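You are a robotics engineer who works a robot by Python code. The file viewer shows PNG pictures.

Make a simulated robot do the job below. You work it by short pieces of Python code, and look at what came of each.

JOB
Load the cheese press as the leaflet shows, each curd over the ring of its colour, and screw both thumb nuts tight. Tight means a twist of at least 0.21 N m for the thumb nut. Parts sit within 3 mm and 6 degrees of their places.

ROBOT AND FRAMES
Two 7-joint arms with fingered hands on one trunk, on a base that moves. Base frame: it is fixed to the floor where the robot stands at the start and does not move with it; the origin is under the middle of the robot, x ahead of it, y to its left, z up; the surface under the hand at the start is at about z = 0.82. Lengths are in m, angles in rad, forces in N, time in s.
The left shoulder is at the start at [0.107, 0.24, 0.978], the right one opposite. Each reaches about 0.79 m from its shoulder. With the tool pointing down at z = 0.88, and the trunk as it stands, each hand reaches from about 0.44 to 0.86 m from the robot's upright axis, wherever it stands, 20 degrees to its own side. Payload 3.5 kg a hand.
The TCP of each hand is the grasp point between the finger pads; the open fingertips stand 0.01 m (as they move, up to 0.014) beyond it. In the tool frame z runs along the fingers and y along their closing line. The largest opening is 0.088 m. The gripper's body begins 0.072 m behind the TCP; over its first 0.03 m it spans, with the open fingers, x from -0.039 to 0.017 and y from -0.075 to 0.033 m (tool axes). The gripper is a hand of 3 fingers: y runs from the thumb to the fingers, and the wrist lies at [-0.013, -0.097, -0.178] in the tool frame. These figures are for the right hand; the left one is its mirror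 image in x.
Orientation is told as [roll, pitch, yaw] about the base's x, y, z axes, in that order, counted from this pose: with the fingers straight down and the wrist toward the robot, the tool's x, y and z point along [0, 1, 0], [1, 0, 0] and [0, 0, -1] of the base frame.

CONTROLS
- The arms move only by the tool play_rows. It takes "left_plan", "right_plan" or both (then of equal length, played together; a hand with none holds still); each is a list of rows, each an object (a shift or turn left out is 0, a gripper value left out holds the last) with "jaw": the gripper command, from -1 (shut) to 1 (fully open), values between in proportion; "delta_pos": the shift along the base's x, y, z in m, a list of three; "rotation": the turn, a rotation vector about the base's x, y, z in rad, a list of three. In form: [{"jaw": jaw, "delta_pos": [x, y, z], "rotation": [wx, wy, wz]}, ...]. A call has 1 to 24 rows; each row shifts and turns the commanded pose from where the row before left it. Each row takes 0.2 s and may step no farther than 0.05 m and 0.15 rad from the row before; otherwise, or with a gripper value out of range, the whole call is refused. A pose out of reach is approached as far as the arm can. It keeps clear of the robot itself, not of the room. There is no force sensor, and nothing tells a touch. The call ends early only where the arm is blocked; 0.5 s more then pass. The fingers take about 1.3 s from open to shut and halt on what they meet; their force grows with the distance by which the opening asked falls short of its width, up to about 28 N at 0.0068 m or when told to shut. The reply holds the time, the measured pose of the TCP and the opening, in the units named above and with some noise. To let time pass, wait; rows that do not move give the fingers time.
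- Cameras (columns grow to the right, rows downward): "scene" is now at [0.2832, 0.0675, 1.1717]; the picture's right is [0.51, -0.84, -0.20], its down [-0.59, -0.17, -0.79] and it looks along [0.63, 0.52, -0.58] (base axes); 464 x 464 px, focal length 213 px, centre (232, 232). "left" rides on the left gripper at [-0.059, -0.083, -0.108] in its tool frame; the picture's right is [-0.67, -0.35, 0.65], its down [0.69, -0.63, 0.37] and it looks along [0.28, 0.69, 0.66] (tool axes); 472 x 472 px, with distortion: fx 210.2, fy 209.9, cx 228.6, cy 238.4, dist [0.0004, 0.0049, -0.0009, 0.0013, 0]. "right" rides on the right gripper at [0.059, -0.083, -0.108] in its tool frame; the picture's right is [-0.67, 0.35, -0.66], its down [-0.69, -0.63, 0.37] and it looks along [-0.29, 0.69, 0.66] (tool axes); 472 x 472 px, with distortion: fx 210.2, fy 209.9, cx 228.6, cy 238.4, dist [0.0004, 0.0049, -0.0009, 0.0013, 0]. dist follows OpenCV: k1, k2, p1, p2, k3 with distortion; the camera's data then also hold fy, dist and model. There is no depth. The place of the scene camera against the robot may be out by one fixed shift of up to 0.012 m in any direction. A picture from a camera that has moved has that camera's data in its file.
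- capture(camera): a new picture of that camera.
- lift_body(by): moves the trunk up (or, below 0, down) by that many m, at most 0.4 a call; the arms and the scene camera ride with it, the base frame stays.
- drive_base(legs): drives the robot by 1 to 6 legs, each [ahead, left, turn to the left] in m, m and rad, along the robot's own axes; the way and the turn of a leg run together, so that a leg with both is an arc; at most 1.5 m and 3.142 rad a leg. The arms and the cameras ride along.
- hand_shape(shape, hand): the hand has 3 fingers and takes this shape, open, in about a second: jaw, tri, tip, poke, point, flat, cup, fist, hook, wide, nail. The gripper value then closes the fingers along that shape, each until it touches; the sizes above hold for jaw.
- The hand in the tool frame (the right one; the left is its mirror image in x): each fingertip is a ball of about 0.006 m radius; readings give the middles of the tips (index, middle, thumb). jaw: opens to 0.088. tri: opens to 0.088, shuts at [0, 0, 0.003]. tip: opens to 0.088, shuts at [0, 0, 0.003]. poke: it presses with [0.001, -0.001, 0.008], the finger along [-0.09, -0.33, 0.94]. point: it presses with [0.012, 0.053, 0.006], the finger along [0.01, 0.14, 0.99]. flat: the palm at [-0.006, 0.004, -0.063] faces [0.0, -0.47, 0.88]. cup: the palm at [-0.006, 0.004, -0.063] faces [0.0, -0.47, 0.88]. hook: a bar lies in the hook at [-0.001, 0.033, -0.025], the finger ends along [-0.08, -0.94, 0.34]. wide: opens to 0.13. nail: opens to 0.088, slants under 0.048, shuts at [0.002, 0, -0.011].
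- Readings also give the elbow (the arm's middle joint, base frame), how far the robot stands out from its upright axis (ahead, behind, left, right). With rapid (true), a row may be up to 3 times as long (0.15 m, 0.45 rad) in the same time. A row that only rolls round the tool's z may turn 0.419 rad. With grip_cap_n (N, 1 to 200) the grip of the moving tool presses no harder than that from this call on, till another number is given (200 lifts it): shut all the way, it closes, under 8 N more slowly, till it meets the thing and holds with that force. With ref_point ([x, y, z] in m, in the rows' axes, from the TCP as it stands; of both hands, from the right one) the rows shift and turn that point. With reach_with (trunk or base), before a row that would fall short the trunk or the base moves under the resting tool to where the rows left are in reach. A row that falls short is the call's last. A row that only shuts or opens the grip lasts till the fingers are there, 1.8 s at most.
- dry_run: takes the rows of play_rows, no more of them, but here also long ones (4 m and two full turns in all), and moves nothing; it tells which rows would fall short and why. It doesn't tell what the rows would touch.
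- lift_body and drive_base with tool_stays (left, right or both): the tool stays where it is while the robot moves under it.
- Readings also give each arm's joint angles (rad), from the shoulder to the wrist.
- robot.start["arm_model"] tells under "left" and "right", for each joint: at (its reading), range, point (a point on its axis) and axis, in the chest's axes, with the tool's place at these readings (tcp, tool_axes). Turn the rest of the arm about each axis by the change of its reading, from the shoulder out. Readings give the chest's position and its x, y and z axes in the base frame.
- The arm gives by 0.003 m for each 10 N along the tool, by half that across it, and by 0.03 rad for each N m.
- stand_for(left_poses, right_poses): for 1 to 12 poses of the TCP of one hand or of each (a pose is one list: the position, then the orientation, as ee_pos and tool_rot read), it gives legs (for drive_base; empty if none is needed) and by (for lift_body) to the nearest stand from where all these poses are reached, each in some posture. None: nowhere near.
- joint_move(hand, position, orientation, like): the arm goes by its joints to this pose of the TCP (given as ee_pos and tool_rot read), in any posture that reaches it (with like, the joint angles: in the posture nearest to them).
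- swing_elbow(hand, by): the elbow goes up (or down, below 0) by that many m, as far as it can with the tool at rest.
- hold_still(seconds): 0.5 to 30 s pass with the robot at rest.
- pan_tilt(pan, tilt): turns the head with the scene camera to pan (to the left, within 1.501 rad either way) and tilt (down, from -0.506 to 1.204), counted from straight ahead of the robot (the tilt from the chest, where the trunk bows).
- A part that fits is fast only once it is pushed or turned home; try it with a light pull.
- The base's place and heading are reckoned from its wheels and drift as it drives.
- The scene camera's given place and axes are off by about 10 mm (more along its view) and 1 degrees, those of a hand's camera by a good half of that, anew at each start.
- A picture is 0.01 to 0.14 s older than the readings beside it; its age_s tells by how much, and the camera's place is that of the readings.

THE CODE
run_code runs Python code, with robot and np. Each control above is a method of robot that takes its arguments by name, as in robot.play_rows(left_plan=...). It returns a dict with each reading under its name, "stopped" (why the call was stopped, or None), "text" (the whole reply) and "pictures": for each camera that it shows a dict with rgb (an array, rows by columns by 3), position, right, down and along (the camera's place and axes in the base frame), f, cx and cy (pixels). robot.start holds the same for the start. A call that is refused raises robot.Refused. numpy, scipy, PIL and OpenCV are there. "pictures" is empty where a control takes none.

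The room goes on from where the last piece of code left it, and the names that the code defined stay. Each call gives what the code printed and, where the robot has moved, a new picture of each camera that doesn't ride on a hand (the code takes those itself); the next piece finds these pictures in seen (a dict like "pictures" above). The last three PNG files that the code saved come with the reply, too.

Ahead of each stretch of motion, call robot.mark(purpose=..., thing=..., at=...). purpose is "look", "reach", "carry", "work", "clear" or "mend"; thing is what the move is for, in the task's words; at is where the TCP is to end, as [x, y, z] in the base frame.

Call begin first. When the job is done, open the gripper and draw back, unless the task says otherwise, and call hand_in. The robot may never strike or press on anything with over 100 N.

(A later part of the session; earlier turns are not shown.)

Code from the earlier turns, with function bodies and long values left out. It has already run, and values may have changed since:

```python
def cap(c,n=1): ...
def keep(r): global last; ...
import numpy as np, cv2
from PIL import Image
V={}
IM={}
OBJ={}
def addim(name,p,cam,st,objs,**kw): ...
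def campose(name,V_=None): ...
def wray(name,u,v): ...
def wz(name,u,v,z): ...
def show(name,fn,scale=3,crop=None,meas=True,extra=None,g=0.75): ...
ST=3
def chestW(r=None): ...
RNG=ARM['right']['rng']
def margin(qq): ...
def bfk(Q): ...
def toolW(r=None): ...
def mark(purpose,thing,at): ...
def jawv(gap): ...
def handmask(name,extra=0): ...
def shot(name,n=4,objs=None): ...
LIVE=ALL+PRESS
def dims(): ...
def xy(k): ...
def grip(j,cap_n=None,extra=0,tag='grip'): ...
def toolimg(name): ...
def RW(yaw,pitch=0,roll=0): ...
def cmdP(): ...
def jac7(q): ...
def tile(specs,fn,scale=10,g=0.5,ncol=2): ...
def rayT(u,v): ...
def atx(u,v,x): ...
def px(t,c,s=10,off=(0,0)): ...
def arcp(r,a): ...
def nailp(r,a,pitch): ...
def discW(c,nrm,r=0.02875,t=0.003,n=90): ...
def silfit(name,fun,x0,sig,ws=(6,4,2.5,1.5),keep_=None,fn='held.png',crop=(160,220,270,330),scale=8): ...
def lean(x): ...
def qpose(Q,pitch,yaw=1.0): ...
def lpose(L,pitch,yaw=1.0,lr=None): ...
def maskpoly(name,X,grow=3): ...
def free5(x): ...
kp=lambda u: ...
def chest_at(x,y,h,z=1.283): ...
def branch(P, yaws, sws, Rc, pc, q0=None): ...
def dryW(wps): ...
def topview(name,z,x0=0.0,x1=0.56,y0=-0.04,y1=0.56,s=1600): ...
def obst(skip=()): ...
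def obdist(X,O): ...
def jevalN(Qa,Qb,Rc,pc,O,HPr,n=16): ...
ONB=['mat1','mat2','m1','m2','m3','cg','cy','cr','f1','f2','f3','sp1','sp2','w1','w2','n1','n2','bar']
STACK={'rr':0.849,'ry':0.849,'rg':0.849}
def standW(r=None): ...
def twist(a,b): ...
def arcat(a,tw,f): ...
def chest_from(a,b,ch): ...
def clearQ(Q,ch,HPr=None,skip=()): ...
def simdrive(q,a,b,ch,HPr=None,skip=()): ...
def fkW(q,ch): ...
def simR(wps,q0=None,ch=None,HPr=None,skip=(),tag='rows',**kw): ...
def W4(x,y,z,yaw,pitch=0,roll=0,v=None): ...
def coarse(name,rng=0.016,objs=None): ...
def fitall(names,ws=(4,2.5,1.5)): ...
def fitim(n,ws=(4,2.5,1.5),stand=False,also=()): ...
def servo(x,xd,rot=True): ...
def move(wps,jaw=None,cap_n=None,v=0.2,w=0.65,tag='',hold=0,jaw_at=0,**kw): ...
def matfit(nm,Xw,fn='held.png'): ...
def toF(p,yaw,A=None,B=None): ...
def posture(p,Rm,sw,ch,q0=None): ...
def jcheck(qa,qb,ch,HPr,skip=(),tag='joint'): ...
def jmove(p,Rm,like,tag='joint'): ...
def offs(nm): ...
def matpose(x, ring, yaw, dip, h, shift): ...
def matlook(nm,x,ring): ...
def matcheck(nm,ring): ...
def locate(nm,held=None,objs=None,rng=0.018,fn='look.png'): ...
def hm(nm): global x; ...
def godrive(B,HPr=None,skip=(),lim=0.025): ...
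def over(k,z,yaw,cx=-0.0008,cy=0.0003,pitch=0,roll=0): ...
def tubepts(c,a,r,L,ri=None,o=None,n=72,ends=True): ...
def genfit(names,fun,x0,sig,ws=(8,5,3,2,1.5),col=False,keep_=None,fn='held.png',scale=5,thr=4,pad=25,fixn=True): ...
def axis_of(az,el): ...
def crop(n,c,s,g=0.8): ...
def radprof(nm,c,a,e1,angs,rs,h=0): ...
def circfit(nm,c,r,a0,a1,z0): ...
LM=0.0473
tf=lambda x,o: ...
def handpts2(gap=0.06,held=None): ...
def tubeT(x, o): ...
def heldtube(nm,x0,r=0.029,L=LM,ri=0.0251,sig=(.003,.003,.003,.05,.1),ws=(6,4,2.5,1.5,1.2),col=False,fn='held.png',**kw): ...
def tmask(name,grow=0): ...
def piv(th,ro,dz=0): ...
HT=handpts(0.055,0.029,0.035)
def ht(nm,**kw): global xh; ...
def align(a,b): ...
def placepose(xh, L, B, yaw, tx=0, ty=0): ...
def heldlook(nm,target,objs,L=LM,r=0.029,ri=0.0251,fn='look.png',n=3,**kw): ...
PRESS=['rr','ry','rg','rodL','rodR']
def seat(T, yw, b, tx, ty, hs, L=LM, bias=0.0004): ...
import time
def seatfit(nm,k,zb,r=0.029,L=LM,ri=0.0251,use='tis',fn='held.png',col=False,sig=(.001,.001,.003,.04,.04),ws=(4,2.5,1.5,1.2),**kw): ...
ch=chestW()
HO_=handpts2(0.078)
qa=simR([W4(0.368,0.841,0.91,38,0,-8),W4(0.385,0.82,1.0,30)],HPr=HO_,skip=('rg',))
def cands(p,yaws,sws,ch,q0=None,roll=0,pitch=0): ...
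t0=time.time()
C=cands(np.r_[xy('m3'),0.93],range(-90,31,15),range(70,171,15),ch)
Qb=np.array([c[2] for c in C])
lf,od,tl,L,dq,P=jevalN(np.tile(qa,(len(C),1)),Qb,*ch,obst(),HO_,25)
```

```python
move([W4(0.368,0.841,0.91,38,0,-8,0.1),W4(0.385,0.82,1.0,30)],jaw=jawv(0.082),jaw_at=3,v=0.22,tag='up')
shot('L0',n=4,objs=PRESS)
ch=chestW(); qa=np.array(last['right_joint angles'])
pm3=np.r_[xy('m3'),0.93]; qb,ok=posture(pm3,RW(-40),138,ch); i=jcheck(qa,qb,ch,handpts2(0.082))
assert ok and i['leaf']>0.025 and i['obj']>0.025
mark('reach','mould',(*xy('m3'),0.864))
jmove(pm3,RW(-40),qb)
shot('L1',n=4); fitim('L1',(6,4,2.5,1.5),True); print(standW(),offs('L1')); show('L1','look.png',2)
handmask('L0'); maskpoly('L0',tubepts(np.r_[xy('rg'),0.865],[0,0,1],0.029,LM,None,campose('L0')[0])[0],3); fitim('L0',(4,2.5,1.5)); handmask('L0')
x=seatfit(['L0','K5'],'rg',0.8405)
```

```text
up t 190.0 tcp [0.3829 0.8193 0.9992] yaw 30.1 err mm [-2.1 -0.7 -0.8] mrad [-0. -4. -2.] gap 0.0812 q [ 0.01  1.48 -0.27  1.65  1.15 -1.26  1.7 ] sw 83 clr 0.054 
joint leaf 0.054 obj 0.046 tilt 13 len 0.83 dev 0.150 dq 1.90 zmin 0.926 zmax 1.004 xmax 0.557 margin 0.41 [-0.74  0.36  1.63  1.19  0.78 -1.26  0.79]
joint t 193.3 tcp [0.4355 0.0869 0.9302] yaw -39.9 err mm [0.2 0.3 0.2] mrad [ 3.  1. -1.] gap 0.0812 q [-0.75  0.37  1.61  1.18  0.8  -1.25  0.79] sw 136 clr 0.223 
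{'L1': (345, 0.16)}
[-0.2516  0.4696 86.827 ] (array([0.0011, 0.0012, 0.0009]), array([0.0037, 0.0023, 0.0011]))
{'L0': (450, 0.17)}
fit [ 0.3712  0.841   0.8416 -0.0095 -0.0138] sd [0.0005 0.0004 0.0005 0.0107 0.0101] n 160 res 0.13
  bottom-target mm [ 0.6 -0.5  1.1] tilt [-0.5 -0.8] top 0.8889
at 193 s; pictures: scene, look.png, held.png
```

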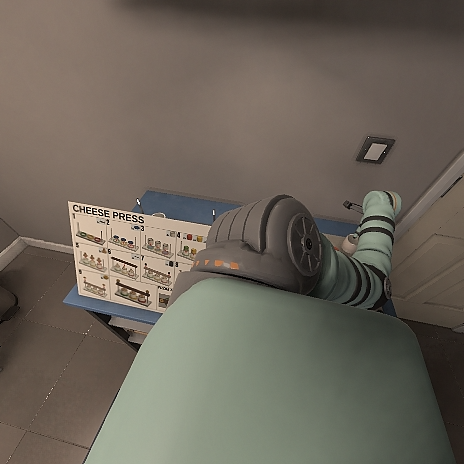

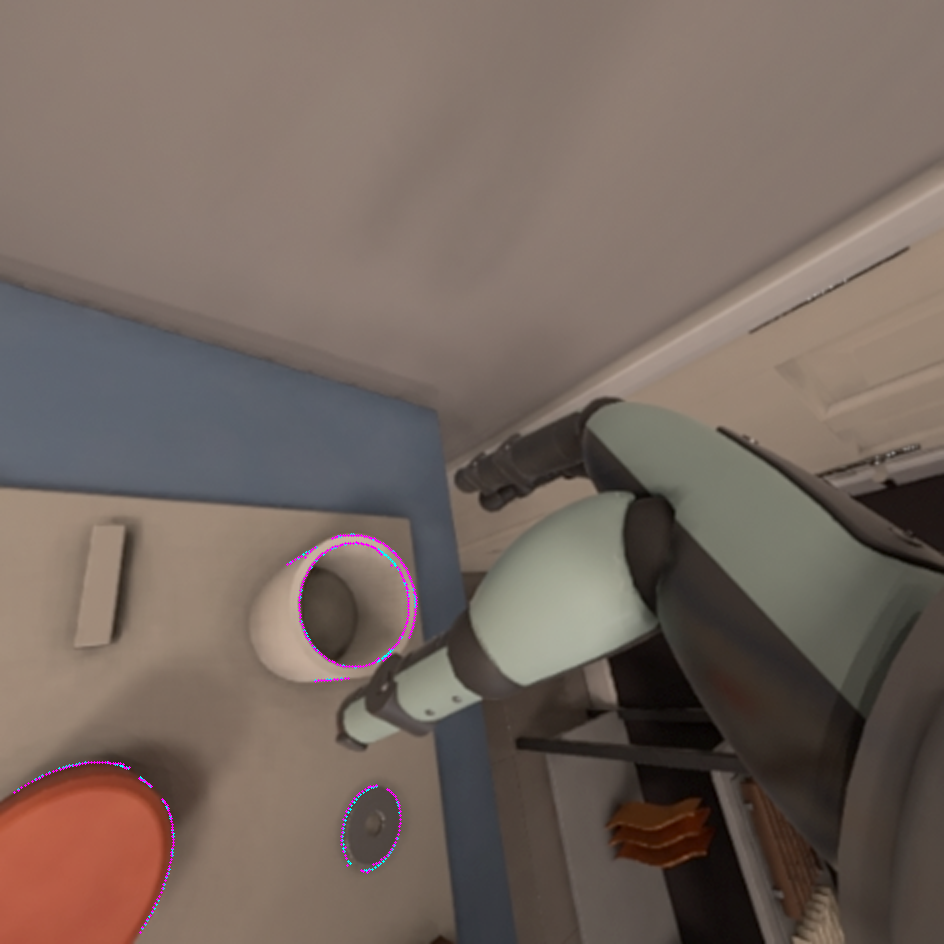

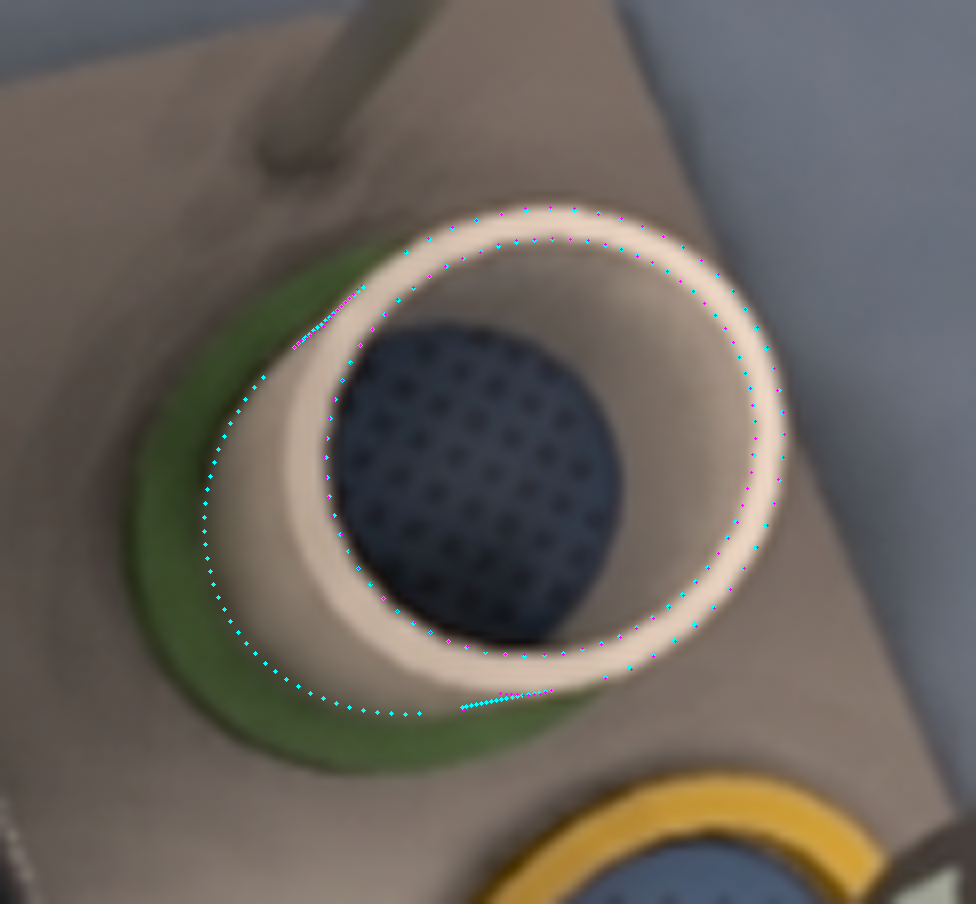

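```python
print(OBJ['m3'],xy('m3'))
fitim('L1',(2.5,1.5),True,also=(OBJ['m3'][0]['x'],OBJ['m3'][0]['y'])); print(xy('m3'),toolimg('L1')[0],offs('L1'))
print(HT[0].shape,HT[0][-12:].round(3))
ch=chestW(); qn=np.array(last['right_joint angles'])
q1=simR([W4(*xy('m3'),0.864,-40),W4(*xy('m3'),0.93,-40)],HPr=handpts2(0.08),skip=('m3',))
ONB.remove('m3')
for zl in (0.93,0.96):
  q1=simR([W4(*xy('m3'),zl,-40)],HPr=HT)
  for ph in [(0.385,0.68,1.03),(0.385,0.69,1.045)]:
    for y in (15,25):
      for s in (60,70,80):
        qb,ok=posture(ph,RW(y),s,ch)
        if ok: jcheck(q1,qb,ch,HT,tag=f'{zl} {ph} {y} {s}')
```

```text
[{'x': 'm3_x', 'y': 'm3_y', 'r': 'mould_r', 'z0': 'zb', 'z1': 'mould_z1', 'ri': 'mould_ri', 'edges': 'tsi'}] [0.4353 0.0866]
{'L1': (345, 0.16)}
[0.4348 0.0863] [0.4358 0.0856 0.9308] (array([0.0011, 0.0012, 0.0008]), array([0.0036, 0.0021, 0.0011]))
(21, 3) [[-0.01   0.    -0.08 ]
 [-0.01  -0.05  -0.09 ]
 [ 0.06  -0.085 -0.1  ]
 [ 0.029  0.     0.035]
 [ 0.021  0.02   0.035]
 [ 0.     0.029  0.035]
 [-0.02   0.021  0.035]
 [-0.029  0.     0.035]
 [-0.021 -0.02   0.035]
 [-0.    -0.029  0.035]
 [ 0.02  -0.021  0.035]
 [ 0.     0.     0.035]]
rows leaf 0.215 obj 0.030 (end 0.064) margin 0.41 j1 sw 136>136 [-0.74  0.35  1.61  1.21  0.79 -1.27  0.81]
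rows leaf 0.224 obj 0.060 (end 0.060) margin 0.41 j1 sw 136>136 [-0.75  0.35  1.61  1.21  0.79 -1.27  0.81]
0.93 (0.385, 0.68, 1.03) 15 60 leaf 0.074 obj 0.040 tilt 24 len 0.89 dev 0.273 dq 1.34 zmin 0.930 zmax 1.180 xmax 0.607 margin -0.19 [-1.34  1.69  0.77  1.95  1.17 -1.16  2.13]
0.93 (0.385, 0.68, 1.03) 15 70 leaf 0.074 obj 0.040 tilt 18 len 0.81 dev 0.222 dq 1.25 zmin 0.930 zmax 1.122 xmax 0.591 margin 0.12 [-1.03  1.58  0.57  1.97  1.19 -1.3   2.06]
0.93 (0.385, 0.68, 1.03) 15 80 leaf 0.074 obj 0.040 tilt 14 len 0.76 dev 0.190 dq 1.18 zmin 0.930 zmax 1.088 xmax 0.577 margin 0.31 [-0.85  1.45  0.51  1.98  1.2  -1.44  1.99]
0.93 (0.385, 0.68, 1.03) 25 60 leaf 0.070 obj 0.038 tilt 26 len 0.91 dev 0.281 dq 1.30 zmin 0.930 zmax 1.188 xmax 0.610 margin -0.24 [-1.39  1.65  0.8   1.95  1.09 -1.    1.92]
0.93 (0.385, 0.68, 1.03) 25 70 leaf 0.070 obj 0.038 tilt 20 len 0.83 dev 0.232 dq 1.18 zmin 0.930 zmax 1.132 xmax 0.595 margin 0.05 [-1.1   1.54  0.63  1.97  1.13 -1.14  1.83]
0.93 (0.385, 0.68, 1.03) 25 80 leaf 0.070 obj 0.038 tilt 16 len 0.77 dev 0.200 dq 1.06 zmin 0.930 zmax 1.097 xmax 0.581 margin 0.24 [-0.92  1.42  0.57  1.98  1.15 -1.28  1.76]
0.93 (0.385, 0.69, 1.045) 15 60 leaf 0.084 obj 0.056 tilt 25 len 0.93 dev 0.290 dq 1.37 zmin 0.930 zmax 1.209 xmax 0.609 margin -0.30 [-1.45  1.72  0.91  1.94  1.22 -1.17  2.11]
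0.93 (0.385, 0.69, 1.045) 15 70 leaf 0.084 obj 0.056 tilt 19 len 0.83 dev 0.227 dq 1.26 zmin 0.930 zmax 1.138 xmax 0.594 margin 0.09 [-1.06  1.61  0.64  1.96  1.24 -1.32  2.05]
0.93 (0.385, 0.69, 1.045) 15 80 leaf 0.084 obj 0.056 tilt 15 len 0.78 dev 0.192 dq 1.18 zmin 0.930 zmax 1.100 xmax 0.579 margin 0.31 [-0.85  1.49  0.54  1.97  1.25 -1.47  2.  ]
0.93 (0.385, 0.69, 1.045) 25 60 leaf 0.081 obj 0.055 tilt 27 len 0.94 dev 0.296 dq 1.32 zmin 0.930 zmax 1.215 xmax 0.611 margin -0.33 [-1.48  1.67  0.92  1.94  1.14 -1.02  1.91]
0.93 (0.385, 0.69, 1.045) 25 70 leaf 0.081 obj 0.055 tilt 20 len 0.84 dev 0.238 dq 1.22 zmin 0.930 zmax 1.148 xmax 0.598 margin 0.02 [-1.13  1.57  0.7   1.96  1.18 -1.16  1.83]
0.93 (0.385, 0.69, 1.045) 25 80 leaf 0.081 obj 0.055 tilt 16 len 0.79 dev 0.202 dq 1.10 zmin 0.930 zmax 1.109 xmax 0.584 margin 0.23 [-0.92  1.45  0.61  1.97  1.2  -1.3   1.76]
rows leaf 0.225 obj 0.067 (end 0.078) margin 0.38 j1 sw 136>136 [-0.77  0.36  1.64  1.28  0.84 -1.37  0.85]
0.96 (0.385, 0.68, 1.03) 15 60 leaf 0.074 obj 0.040 tilt 23 len 0.87 dev 0.262 dq 1.34 zmin 0.960 zmax 1.183 xmax 0.598 margin -0.19 [-1.34  1.69  0.77  1.95  1.17 -1.16  2.13]
0.96 (0.385, 0.68, 1.03) 15 70 leaf 0.074 obj 0.040 tilt 17 len 0.79 dev 0.213 dq 1.22 zmin 0.960 zmax 1.126 xmax 0.583 margin 0.12 [-1.03  1.58  0.57  1.97  1.19 -1.3   2.06]
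0.96 (0.385, 0.68, 1.03) 15 80 leaf 0.074 obj 0.040 tilt 13 len 0.75 dev 0.182 dq 1.14 zmin 0.960 zmax 1.092 xmax 0.569 margin 0.31 [-0.85  1.45  0.51  1.98  1.2  -1.44  1.99]
0.96 (0.385, 0.68, 1.03) 25 60 leaf 0.070 obj 0.038 tilt 25 len 0.88 dev 0.270 dq 1.29 zmin 0.960 zmax 1.191 xmax 0.601 margin -0.24 [-1.39  1.65  0.8   1.95  1.09 -1.    1.92]
0.96 (0.385, 0.68, 1.03) 25 70 leaf 0.070 obj 0.038 tilt 19 len 0.81 dev 0.223 dq 1.18 zmin 0.960 zmax 1.136 xmax 0.588 margin 0.05 [-1.1   1.54  0.63  1.97  1.13 -1.14  1.83]
0.96 (0.385, 0.68, 1.03) 25 80 leaf 0.070 obj 0.038 tilt 15 len 0.76 dev 0.191 dq 1.07 zmin 0.960 zmax 1.101 xmax 0.574 margin 0.24 [-0.92  1.42  0.57  1.98  1.15 -1.28  1.76]
0.96 (0.385, 0.69, 1.045) 15 60 leaf 0.084 obj 0.056 tilt 24 len 0.90 dev 0.278 dq 1.36 zmin 0.960 zmax 1.212 xmax 0.601 margin -0.30 [-1.45  1.72  0.91  1.94  1.22 -1.17  2.11]
0.96 (0.385, 0.69, 1.045) 15 70 leaf 0.084 obj 0.056 tilt 18 len 0.81 dev 0.217 dq 1.25 zmin 0.960 zmax 1.141 xmax 0.585 margin 0.09 [-1.06  1.61  0.64  1.96  1.24 -1.32  2.05]
0.96 (0.385, 0.69, 1.045) 15 80 leaf 0.084 obj 0.056 tilt 14 len 0.76 dev 0.184 dq 1.15 zmin 0.960 zmax 1.103 xmax 0.571 margin 0.31 [-0.85  1.49  0.54  1.97  1.25 -1.47  2.  ]
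0.96 (0.385, 0.69, 1.045) 25 60 leaf 0.081 obj 0.055 tilt 26 len 0.91 dev 0.284 dq 1.32 zmin 0.960 zmax 1.217 xmax 0.603 margin -0.33 [-1.48  1.67  0.92  1.94  1.14 -1.02  1.91]
0.96 (0.385, 0.69, 1.045) 25 70 leaf 0.081 obj 0.055 tilt 20 len 0.82 dev 0.228 dq 1.21 zmin 0.960 zmax 1.152 xmax 0.590 margin 0.02 [-1.13  1.57  0.7   1.96  1.18 -1.16  1.83]
0.96 (0.385, 0.69, 1.045) 25 80 leaf 0.081 obj 0.055 tilt 15 len 0.77 dev 0.193 dq 1.09 zmin 0.960 zmax 1.113 xmax 0.576 margin 0.23 [-0.92  1.45  0.61  1.97  1.2  -1.3   1.76]
at 193 s; pictures: none, as the robot has not moved
```

```python
for u in [(2,140),(100,168),(215,203),(2,127),(215,194)]: print(u,wz('L1',*u,0.821))
q1=simR([W4(0.42,0.10,0.95,-40)],HPr=HT)
HM2=handpts2(0.056)
for ph in [(0.375,0.68,1.03)]:
    for y in (15,22):
      for s in (76,82,88):
        qb,ok=posture(ph,RW(y),s,ch)
        jcheck(q1,qb,ch,HT,tag=f'{ph} {y} {s}'); simR([W4(*xy('rr'),0.95,y),W4(*xy('rr'),0.874,y)],q0=qb,HPr=handpts2(0.074),skip=('rr',))
```

```text
(2, 140) [0.5901 0.2133 0.821 ]
(100, 168) [0.5908 0.1396 0.821 ]
(215, 203) [ 0.5874 -0.0212  0.821 ]
(2, 127) [0.604  0.2152 0.821 ]
(215, 194) [ 0.6053 -0.0243  0.821 ]
rows leaf 0.225 obj 0.058 (end 0.059) margin 0.40 j1 sw 136>137 [-0.75  0.29  1.63  1.38  0.82 -1.4   0.89]
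(0.375, 0.68, 1.03) 15 76 leaf 0.067 obj 0.038 tilt 15 len 0.75 dev 0.192 dq 1.21 zmin 0.950 zmax 1.102 xmax 0.561 margin 0.24 [-0.92  1.5   0.53  2.01  1.19 -1.41  2.06]
rows leaf 0.037 obj 0.010 (end 0.010) margin 0.26 j1 sw 73>75 [-0.44  1.3  -0.17  1.77  0.76 -1.22  2.12]
(0.375, 0.68, 1.03) 15 82 leaf 0.067 obj 0.038 tilt 13 len 0.73 dev 0.175 dq 1.14 zmin 0.950 zmax 1.084 xmax 0.553 margin 0.33 [-0.82  1.43  0.5   2.02  1.2  -1.5   2.02]
rows leaf 0.034 obj 0.010 (end 0.010) margin 0.36 j1 sw 80>82 [-0.46  1.21 -0.08  1.77  0.75 -1.26  2.03]
(0.375, 0.68, 1.03) 15 88 leaf 0.067 obj 0.038 tilt 12 len 0.71 dev 0.161 dq 1.14 zmin 0.950 zmax 1.069 xmax 0.545 margin 0.41 [-0.74  1.35  0.49  2.02  1.2  -1.58  1.98]
rows leaf 0.030 obj 0.010 (end 0.010) margin 0.43 j1 sw 86>89 [-0.46  1.12 -0.    1.76  0.74 -1.3   1.95]
(0.375, 0.68, 1.03) 22 76 leaf 0.064 obj 0.039 tilt 16 len 0.76 dev 0.199 dq 1.19 zmin 0.950 zmax 1.109 xmax 0.565 margin 0.18 [-0.97  1.48  0.57  2.01  1.15 -1.3   1.9 ]
rows leaf 0.037 obj 0.007 (end 0.007) margin 0.25 j1 sw 76>78 [-0.5   1.25 -0.09  1.77  0.71 -1.12  1.93]
(0.375, 0.68, 1.03) 22 82 leaf 0.064 obj 0.039 tilt 14 len 0.74 dev 0.182 dq 1.11 zmin 0.950 zmax 1.091 xmax 0.556 margin 0.28 [-0.87  1.4   0.55  2.02  1.16 -1.38  1.85]
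rows leaf 0.037 obj 0.007 (end 0.007) margin 0.31 j1 sw 80>82 [-0.5   1.19 -0.03  1.77  0.71 -1.15  1.87]
(0.375, 0.68, 1.03) 22 88 leaf 0.064 obj 0.039 tilt 12 len 0.71 dev 0.167 dq 1.09 zmin 0.950 zmax 1.075 xmax 0.548 margin 0.36 [-0.79  1.32  0.53  2.02  1.16 -1.46  1.81]
rows leaf 0.034 obj 0.007 (end 0.007) margin 0.38 j1 sw 86>89 [-0.5   1.1   0.04  1.77  0.7  -1.19  1.79]
at 193 s; pictures: none, as the robot has not moved
```

```python
Image.fromarray(np.hstack([crop('L0',(0,0,472,472),2),crop('K5',(0,0,472,472),2)])).save('a.png')
for n in ['L1','L0','K5']: print(n,campose(n)[0])
for z in (0.1,): print([wz('L1',*u,z).round(3) for u in [(2,127),(215,194)]])
```

```text
L1 [0.416  0.1765 1.0419]
L0 [0.2943 0.8316 1.1094]
K5 [0.2691 0.8516 0.9734]
[array([1.218, 0.342, 0.1  ]), array([ 1.223, -0.68 ,  0.1  ])]
at 193 s; pictures: a.png
```

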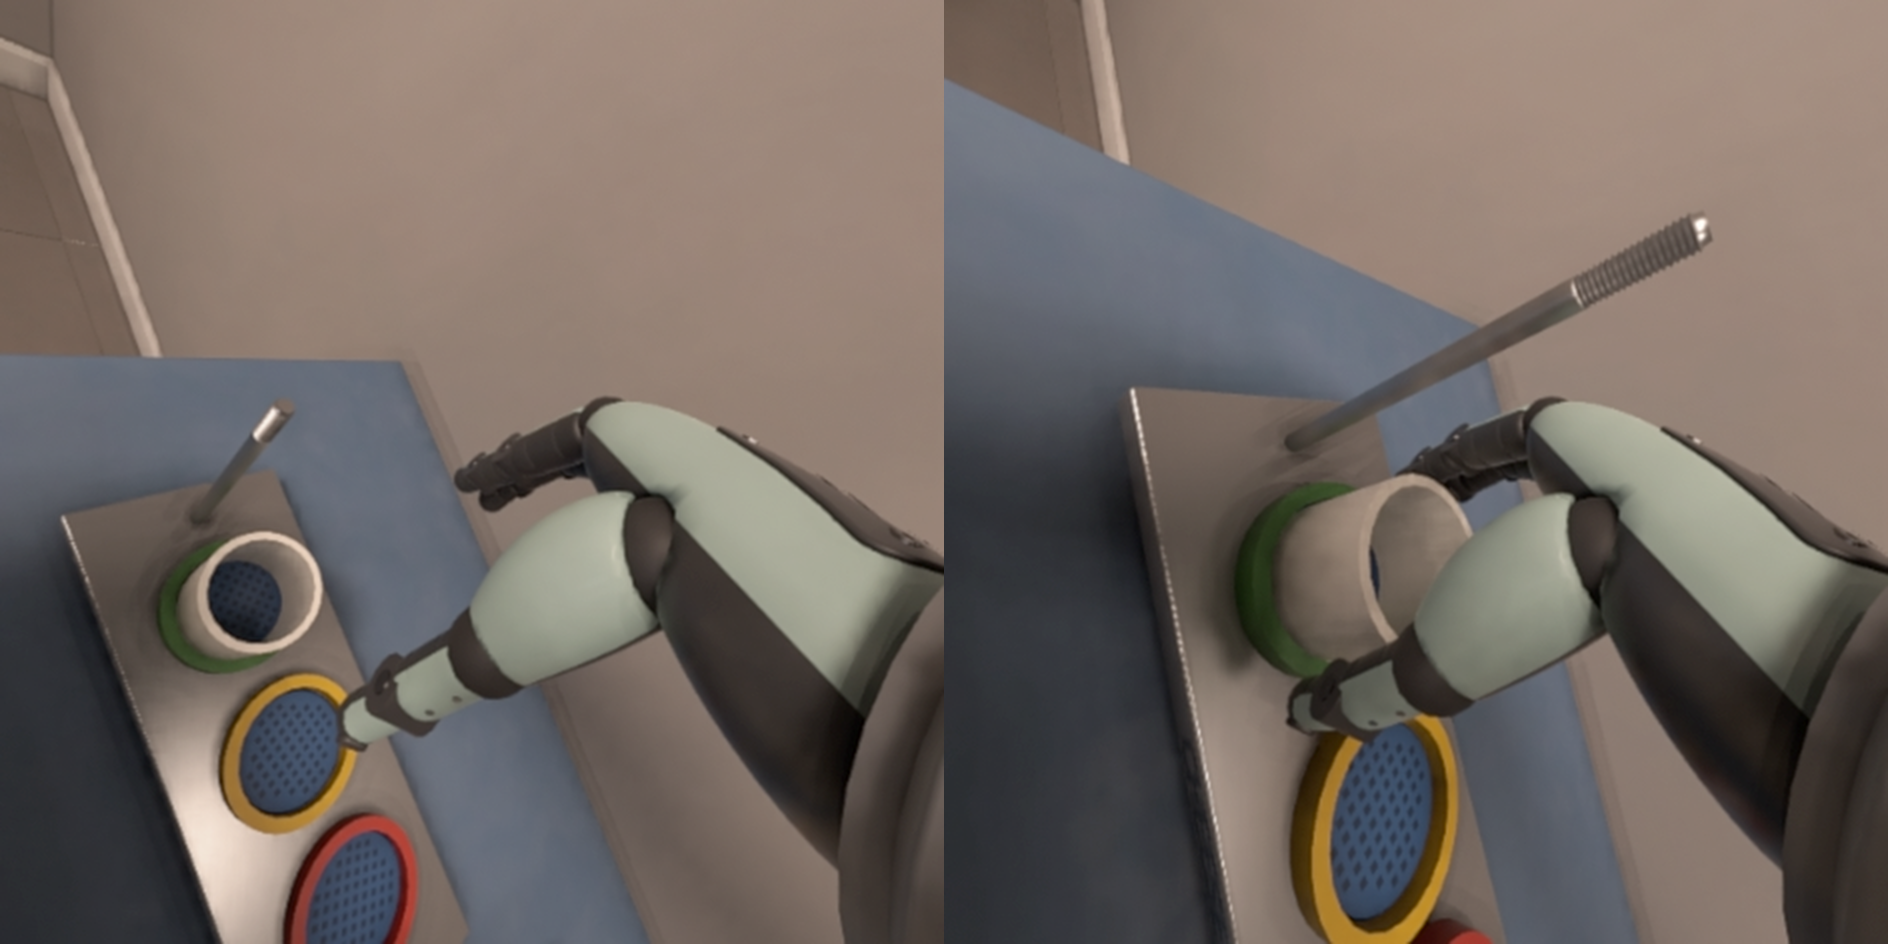

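```python
for u in [(23.5,48),(70,178)]: print('floor line',wz('L0',*u,0.0))
for u in [(27,31),(80,178)]: print('top line',wz('L0',*u,0.1))
for u in [((1081-944)/2,5),((1104-944)/2,76)]: print('K5 floor line',wz('K5',*u,0.0))
```

```text
floor line [0.6346 2.3147 0.    ]
floor line [0.6184 1.5304 0.    ]
top line [0.6473 2.3073 0.1   ]
top line [0.6282 1.4678 0.1   ]
K5 floor line [0.6314 2.2791 0.    ]
K5 floor line [0.6265 1.883  0.    ]
at 193 s; pictures: none, as the robot has not moved
```

```python
WALL=0.635
def jcheck(qa,qb,ch,HPr,skip=(),tag='joint',quiet=False):
    qa=np.array(qa);qb=np.array(qb)
    lf,od,tl,L,dq,P=jevalN(qa[None],qb[None],*ch,obst(skip),HPr,25); a,b=P[0,0],P[0,-1]; u=(b-a)/np.linalg.norm(b-a); d=P[0]-a; dev=np.linalg.norm(d-np.outer(d@u,u),axis=1).max()
    Q=qa+(qb-qa)*np.linspace(0,1,25)[:,None]; t,Rr,_,_=bfk(Q); X=(t@ch[0].T+ch[1])[:,None]+np.einsum('nij,kj->nki',ch[0]@Rr,HPr[0]); wl=(WALL-X[...,0]-HPr[1]).min()
    if not quiet: print(tag,'leaf %.3f obj %.3f wall %.3f tilt %.0f len %.2f dev %.3f dq %.2f zmin %.3f zmax %.3f margin %.2f'%(lf[0],od[0],wl,tl[0],L[0],dev,dq[0],P[0,:,2].min(),P[0,:,2].max(),margin(qb)),np.round(qb,2))
    return dict(leaf=lf[0],obj=od[0],wall=wl,tilt=tl[0],dev=dev,dq=dq[0],len=L[0],mg=margin(qb))
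jcheck(IM['L0']['r']['right_joint angles'],IM['L1']['r']['right_joint angles'],ch,handpts2(0.082),skip=('m3',),tag='last')
for pl in [(0.42,0.10,0.95,-40),(0.38,0.2,0.97,-30),(0.36,0.3,0.99,-20),(0.35,0.4,1.0,-10)]:
  q1=simR([W4(*xy('m3'),0.92,-40),W4(*pl)],HPr=HT)
  for y,s in [(15,82),(15,88)]:
        qb,ok=posture((0.375,0.68,1.03),RW(y),s,ch); jcheck(q1,qb,ch,HT,tag=f'   {y} {s}')
p=cap('scene',1); addim('Sx',p,'scene',ST,[]); o,d=wray('Sx',376,150); print('switch',o+d*(0.64-o[0])/d[0])
```

```text
last leaf 0.054 obj 0.048 wall 0.009 tilt 13 len 0.83 dev 0.149 dq 1.88 zmin 0.923 zmax 1.001 margin 0.40 [-0.75  0.37  1.61  1.18  0.8  -1.25  0.79]
rows leaf 0.223 obj 0.055 (end 0.059) margin 0.40 j1 sw 136>137 [-0.75  0.29  1.63  1.38  0.82 -1.4   0.89]
   15 82 leaf 0.067 obj 0.038 wall 0.031 tilt 13 len 0.73 dev 0.175 dq 1.14 zmin 0.950 zmax 1.084 margin 0.33 [-0.82  1.43  0.5   2.02  1.2  -1.5   2.02]
   15 88 leaf 0.067 obj 0.038 wall 0.038 tilt 12 len 0.71 dev 0.161 dq 1.14 zmin 0.950 zmax 1.069 margin 0.41 [-0.74  1.35  0.49  2.02  1.2  -1.58  1.98]
rows leaf 0.223 obj 0.037 (end 0.060) margin 0.42 j1 sw 136>138 [-0.69  0.1   1.57  1.86  0.91 -1.63  0.99]
   15 82 leaf 0.067 obj 0.038 wall 0.095 tilt 13 len 0.58 dev 0.126 dq 1.33 zmin 0.970 zmax 1.075 margin 0.33 [-0.82  1.43  0.5   2.02  1.2  -1.5   2.02]
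   15 88 leaf 0.067 obj 0.038 wall 0.101 tilt 12 len 0.56 dev 0.114 dq 1.25 zmin 0.970 zmax 1.063 margin 0.41 [-0.74  1.35  0.49  2.02  1.2  -1.58  1.98]
rows leaf 0.160 obj 0.034 (end 0.087) margin 0.36 j4 sw 136>141 [-0.62  0.05  1.48  2.15  0.96 -1.84  1.09]
   15 82 leaf 0.067 obj 0.038 wall 0.140 tilt 12 len 0.45 dev 0.091 dq 1.37 zmin 0.990 zmax 1.073 margin 0.33 [-0.82  1.43  0.5   2.02  1.2  -1.5   2.02]
   15 88 leaf 0.067 obj 0.038 wall 0.145 tilt 11 len 0.43 dev 0.080 dq 1.30 zmin 0.990 zmax 1.063 margin 0.41 [-0.74  1.35  0.49  2.02  1.2  -1.58  1.98]
rows leaf 0.080 obj 0.031 (end 0.109) margin 0.21 j4 sw 136>129 [-0.78  0.19  1.13  2.3   0.99 -1.87  1.4 ]
   15 82 leaf 0.067 obj 0.016 wall 0.188 tilt 6 len 0.29 dev 0.031 dq 1.24 zmin 1.000 zmax 1.035 margin 0.33 [-0.82  1.43  0.5   2.02  1.2  -1.5   2.02]
   15 88 leaf 0.067 obj 0.010 wall 0.192 tilt 6 len 0.29 dev 0.024 dq 1.16 zmin 1.000 zmax 1.030 margin 0.41 [-0.74  1.35  0.49  2.02  1.2  -1.58  1.98]
switch [0.64   0.0877 1.1298]
at 193 s; pictures: none, as the robot has not moved
```

```python
OFF=offs('L1')[0]; print(OFF)
p1,R1=over('m3',0.905,-40); p2,R2=over('m3',0.864,-40)
move([(p1,R1,0.1),(p2,R2,0.07)],tag='down')
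shot('L2',n=3); fitim('L2',(4,2.5,1.5)); pt,Rt=toolimg('L2'); print('mould in tool',((np.r_[xy('m3'),0.8533]-pt)@Rt*1000).round(1))
show('L2','look.png',4,(90,170,320,400))
```

```text
[0.0011 0.0012 0.0008]
down t 194.9 tcp [0.4335 0.0847 0.8615] yaw -40.1 err mm [-0.5 -1.2 -1.7] mrad [3. 1. 2.] gap 0.0812 q [-0.69  0.39  1.55  0.95  0.7  -0.99  0.69] sw 134 clr 0.214 
{'L2': (161, 0.73)}
mould in tool [ 1.3 -2.6  7.2]
at 195 s; pictures: scene, look.png
```

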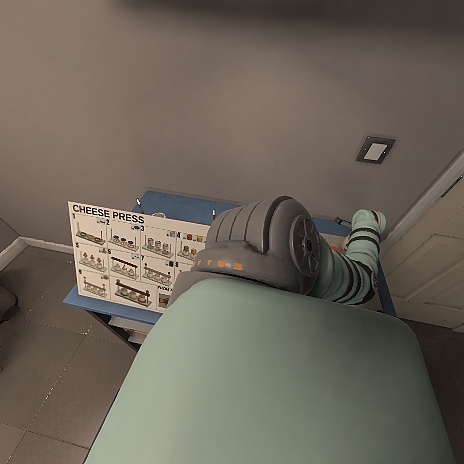

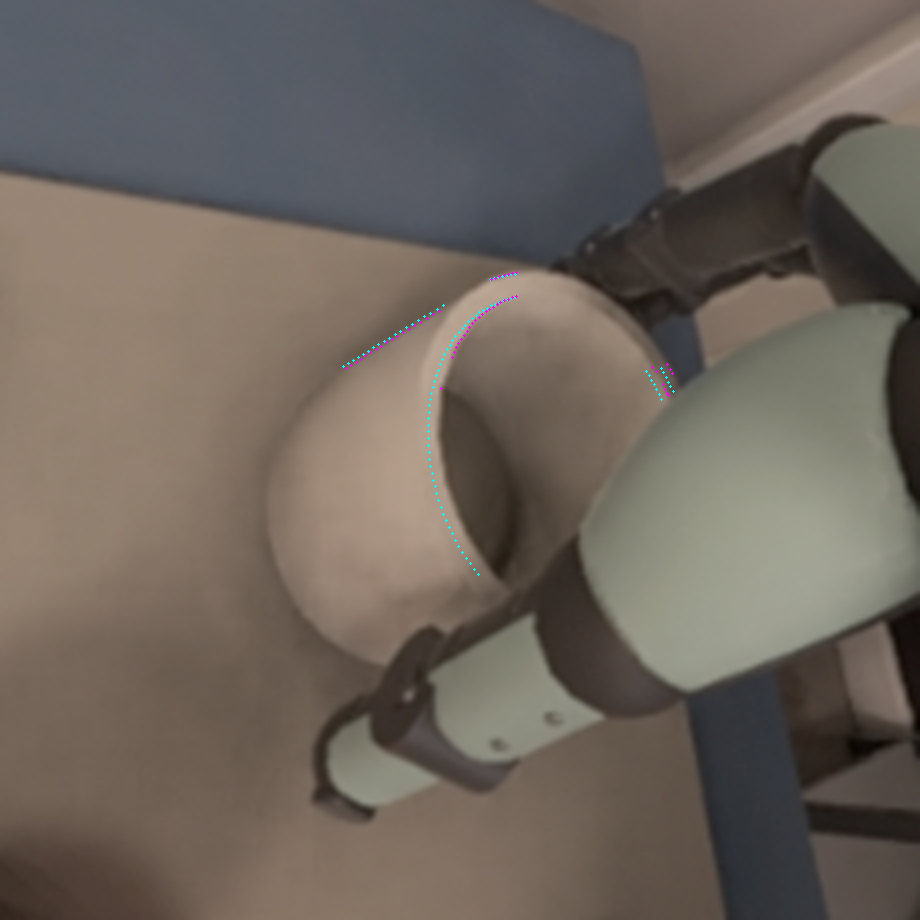

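```python
tmask('L2'); xh=heldtube('L2',[0,0,0.008,0,0],sig=(.003,.003,.003,.01,.01))
print([ (k,round(V[k],4)) for k in V if k.startswith('iL2_')]); print(toolW()[0],toolimg('L2')[0])
```

```text
fit [ 0.0004 -0.001   0.007  -0.0055 -0.0032] sd [0.0001 0.0002 0.0004 0.0044 0.0049] n 107 res 0.13
  tool mm [ 0.4 -1.   7. ] tilt [-0.3 -0.2]
[('iL2_0', np.float64(-0.0001)), ('iL2_1', np.float64(-0.0003)), ('iL2_2', np.float64(-0.0001)), ('iL2_3', np.float64(0.0003)), ('iL2_4', np.float64(-0.0005)), ('iL2_5', np.float64(-0.0004))]
[0.4335 0.0847 0.8615] [0.4359 0.0836 0.8605]
at 195 s; pictures: held.png
```

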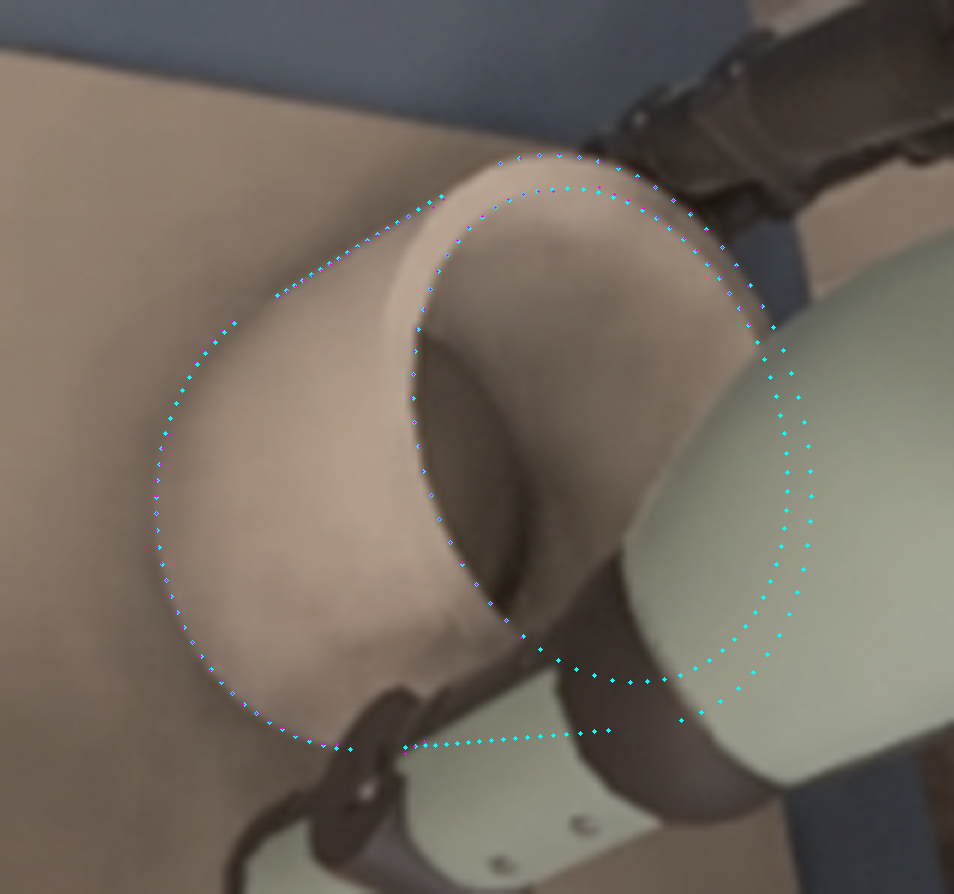

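```python
grip(-1,4.5)
mark('carry','mould',(*xy('rr'),0.872))
LIVE.remove('m3')
p0,R0_=cmdP()
move([(p0+[0,0,0.055],R0_,0.12),W4(0.39,0.16,0.97,-32)],v=0.2,tag='lift')
shot('L3',n=3); ht('L3')
ch=chestW(); qb,ok=posture((0.375,0.68,1.03),RW(17),85,ch); i=jcheck(last['right_joint angles'],qb,ch,HT)
```

```text
grip t 196.6 tcp [0.4334 0.0848 0.8605] yaw -40.1 err mm [-0.6 -1.2 -2.7] mrad [3. 1. 2.] gap 0.0601 q [-0.69  0.39  1.55  0.95  0.7  -0.99  0.69] sw 134 clr 0.214 
   tips [[0.0044, 0.0438, 0.0042], [-0.0088, 0.0323, 0.0035], [0.0014, -0.0328, 0.0027]]
lift t 198.3 tcp [0.3893 0.16   0.9708] yaw -32.1 err mm [-0.7 -0.   0.8] mrad [1. 0. 2.] gap 0.0593 q [-0.74  0.15  1.6   1.7   0.92 -1.55  0.92] sw 136 clr 0.233 
fit [ 0.0002  0.0006  0.0074  0.0046 -0.0457] sd [0.0001 0.0003 0.0005 0.0052 0.005 ] n 99 res 0.13
  tool mm [0.2 0.6 7.4] tilt [ 0.3 -2.6]
joint leaf 0.066 obj 0.038 wall 0.079 tilt 11 len 0.62 dev 0.134 dq 1.23 zmin 0.969 zmax 1.069 margin 0.36 [-0.79  1.38  0.51  2.02  1.18 -1.5   1.95]
at 198 s; pictures: scene, held.png
```

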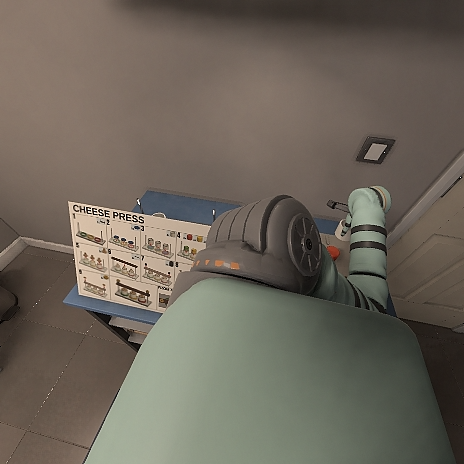

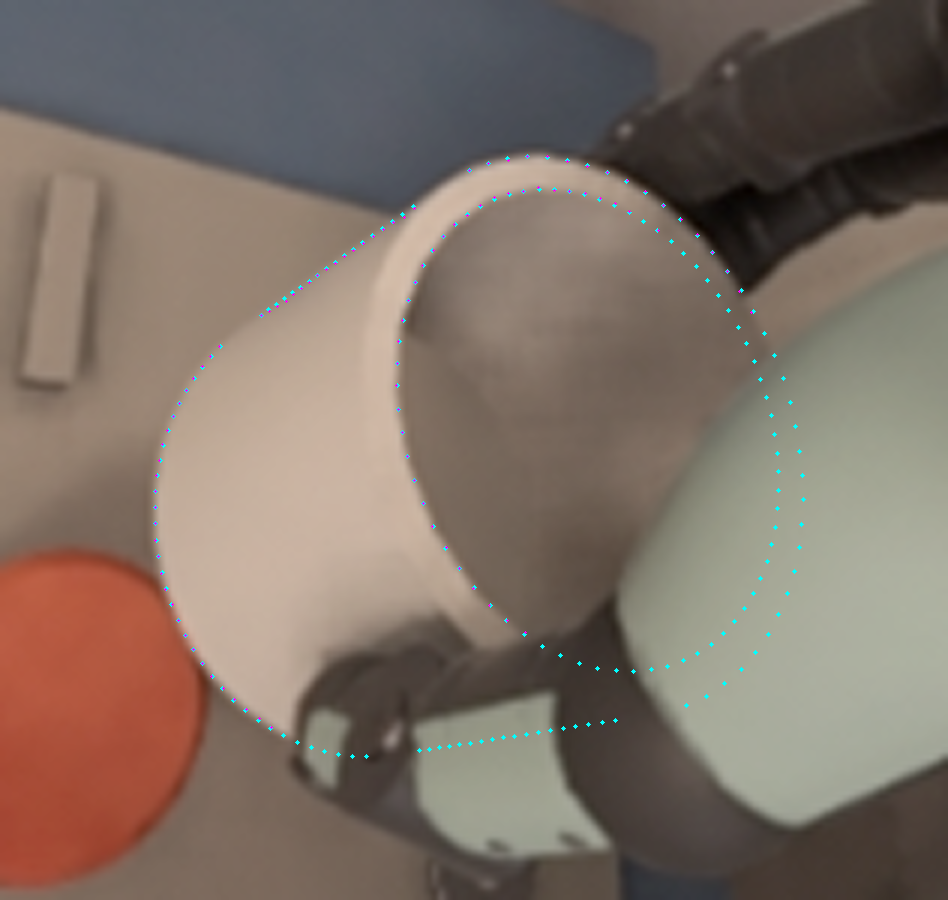

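```python
print(last['right_fingertips'],IM['L2']['r']['right_fingertips'])
tile([('L2',(200,200,290,290)),('L3',(200,200,290,290))],'a.png',scale=10,g=0.6)
```

```text
[[0.0052, 0.0415, 0.0043], [-0.0089, 0.0317, 0.0032], [0.0002, -0.0317, 0.0025]] [[0.0055, 0.0448, 0.0035], [-0.0091, 0.0475, 0.0029], [0.0002, -0.0473, 0.002]]
at 198 s; pictures: a.png
```

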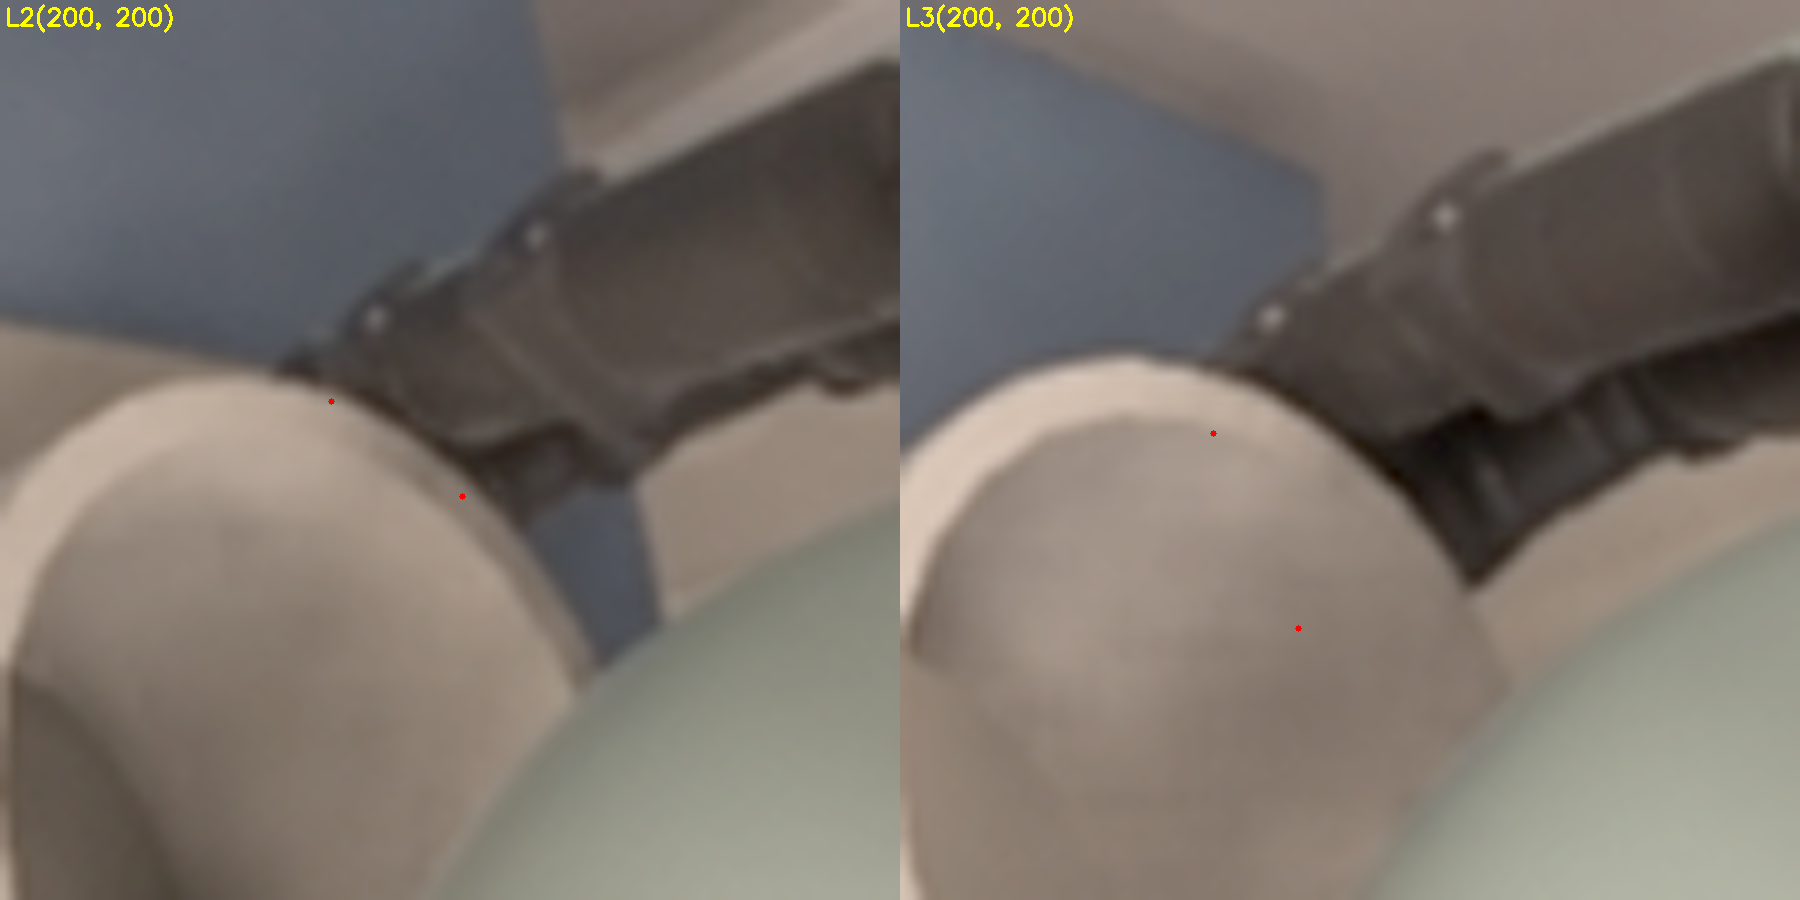

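```python
move([W4(0.38,0.20,0.98,-28)],jaw=-1,cap_n=7,v=0.12,tag='on'); print(last['right_fingertips'])
shot('L4',n=3); ht('L4')
```

```text
on t 199.3 tcp [0.3801 0.2    0.9814] yaw -28.3 err mm [ 0.1 -0.   1.4] mrad [ 1. -1.  6.] gap 0.0557 q [-0.73  0.11  1.57  1.86  0.96 -1.64  0.97] sw 136 clr 0.234 
[[0.0047, 0.0386, 0.0049], [-0.0089, 0.0317, 0.0032], [0.0006, -0.0309, 0.0022]]
fit [ 0.0001  0.0013  0.0069  0.0177 -0.0389] sd [0.0001 0.0003 0.0004 0.0051 0.0049] n 100 res 0.08
  tool mm [0.1 1.3 6.9] tilt [ 1.  -2.2]
at 199 s; pictures: scene, held.png
```

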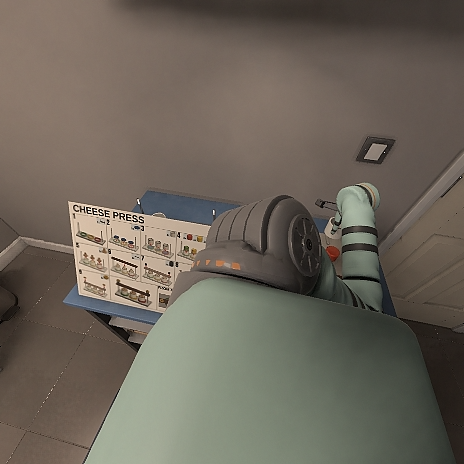

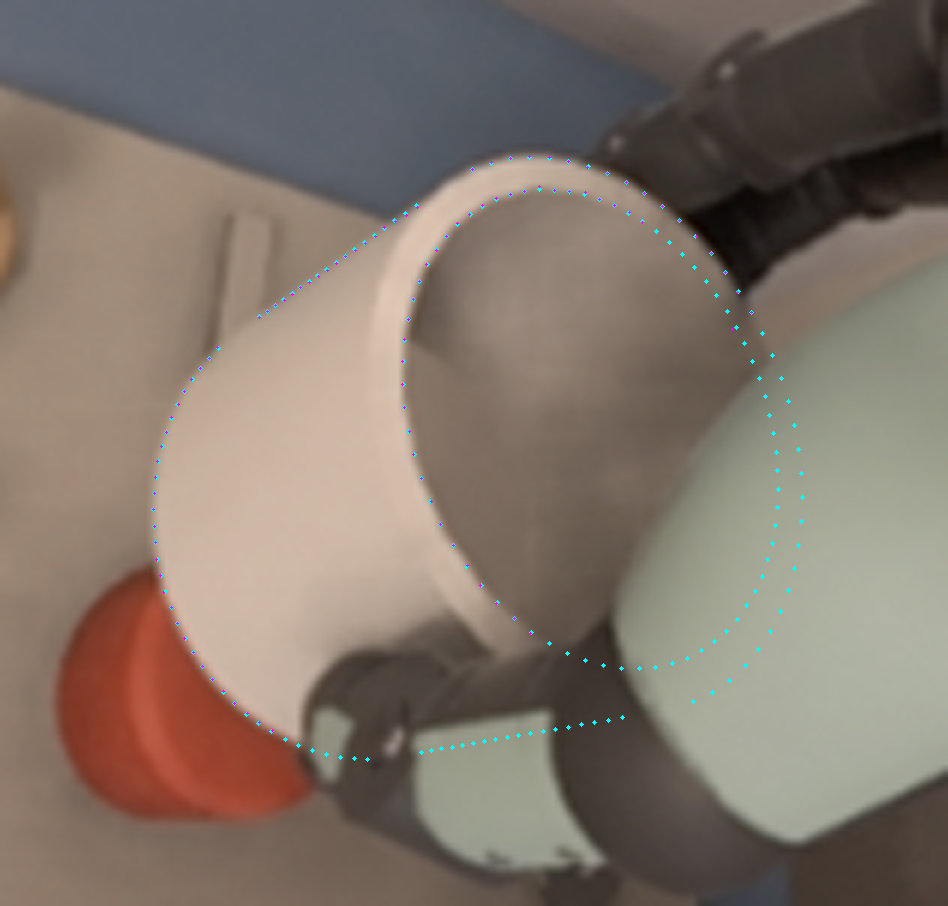

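```python
ch=chestW(); ph=(0.375,0.685,1.03); qb,ok=posture(ph,RW(17),84,ch); i=jcheck(last['right_joint angles'],qb,ch,HT)
assert ok and i['leaf']>0.025 and i['obj']>0.025 and i['wall']>0.04
jmove(ph,RW(17),qb); print(last['right_fingertips'])
shot('L5',n=3,objs=PRESS); ht('L5'); fitim('L5',(6,4,2.5,1.5),True); print(standW(),offs('L5')); show('L5','look.png',2)
```

```text
joint leaf 0.066 obj 0.042 wall 0.099 tilt 12 len 0.57 dev 0.117 dq 1.30 zmin 0.979 zmax 1.068 margin 0.37 [-0.78  1.4   0.49  2.01  1.19 -1.49  1.97]
joint t 202.1 tcp [0.3751 0.685  1.0307] yaw 17.0 err mm [0.1 0.  0.7] mrad [ 4. -4.  0.] gap 0.0557 q [-0.78  1.36  0.51  2.02  1.19 -1.52  1.94] sw 85 clr 0.068 
[[0.0047, 0.0386, 0.0049], [-0.0089, 0.0317, 0.0032], [0.0006, -0.0309, 0.0022]]
fit [ 0.0006  0.0019  0.0072  0.0125 -0.0539] sd [0.0001 0.0003 0.0004 0.0051 0.0051] n 110 res 0.09
  tool mm [0.6 1.9 7.2] tilt [ 0.7 -3.1]
{'L5': (667, 0.26)}
[-0.2517  0.4718 86.7157] (array([ 0.0011, -0.0003,  0.0009]), array([-0.0008,  0.0041,  0.0009]))
at 202 s; pictures: scene, held.png, look.png
```

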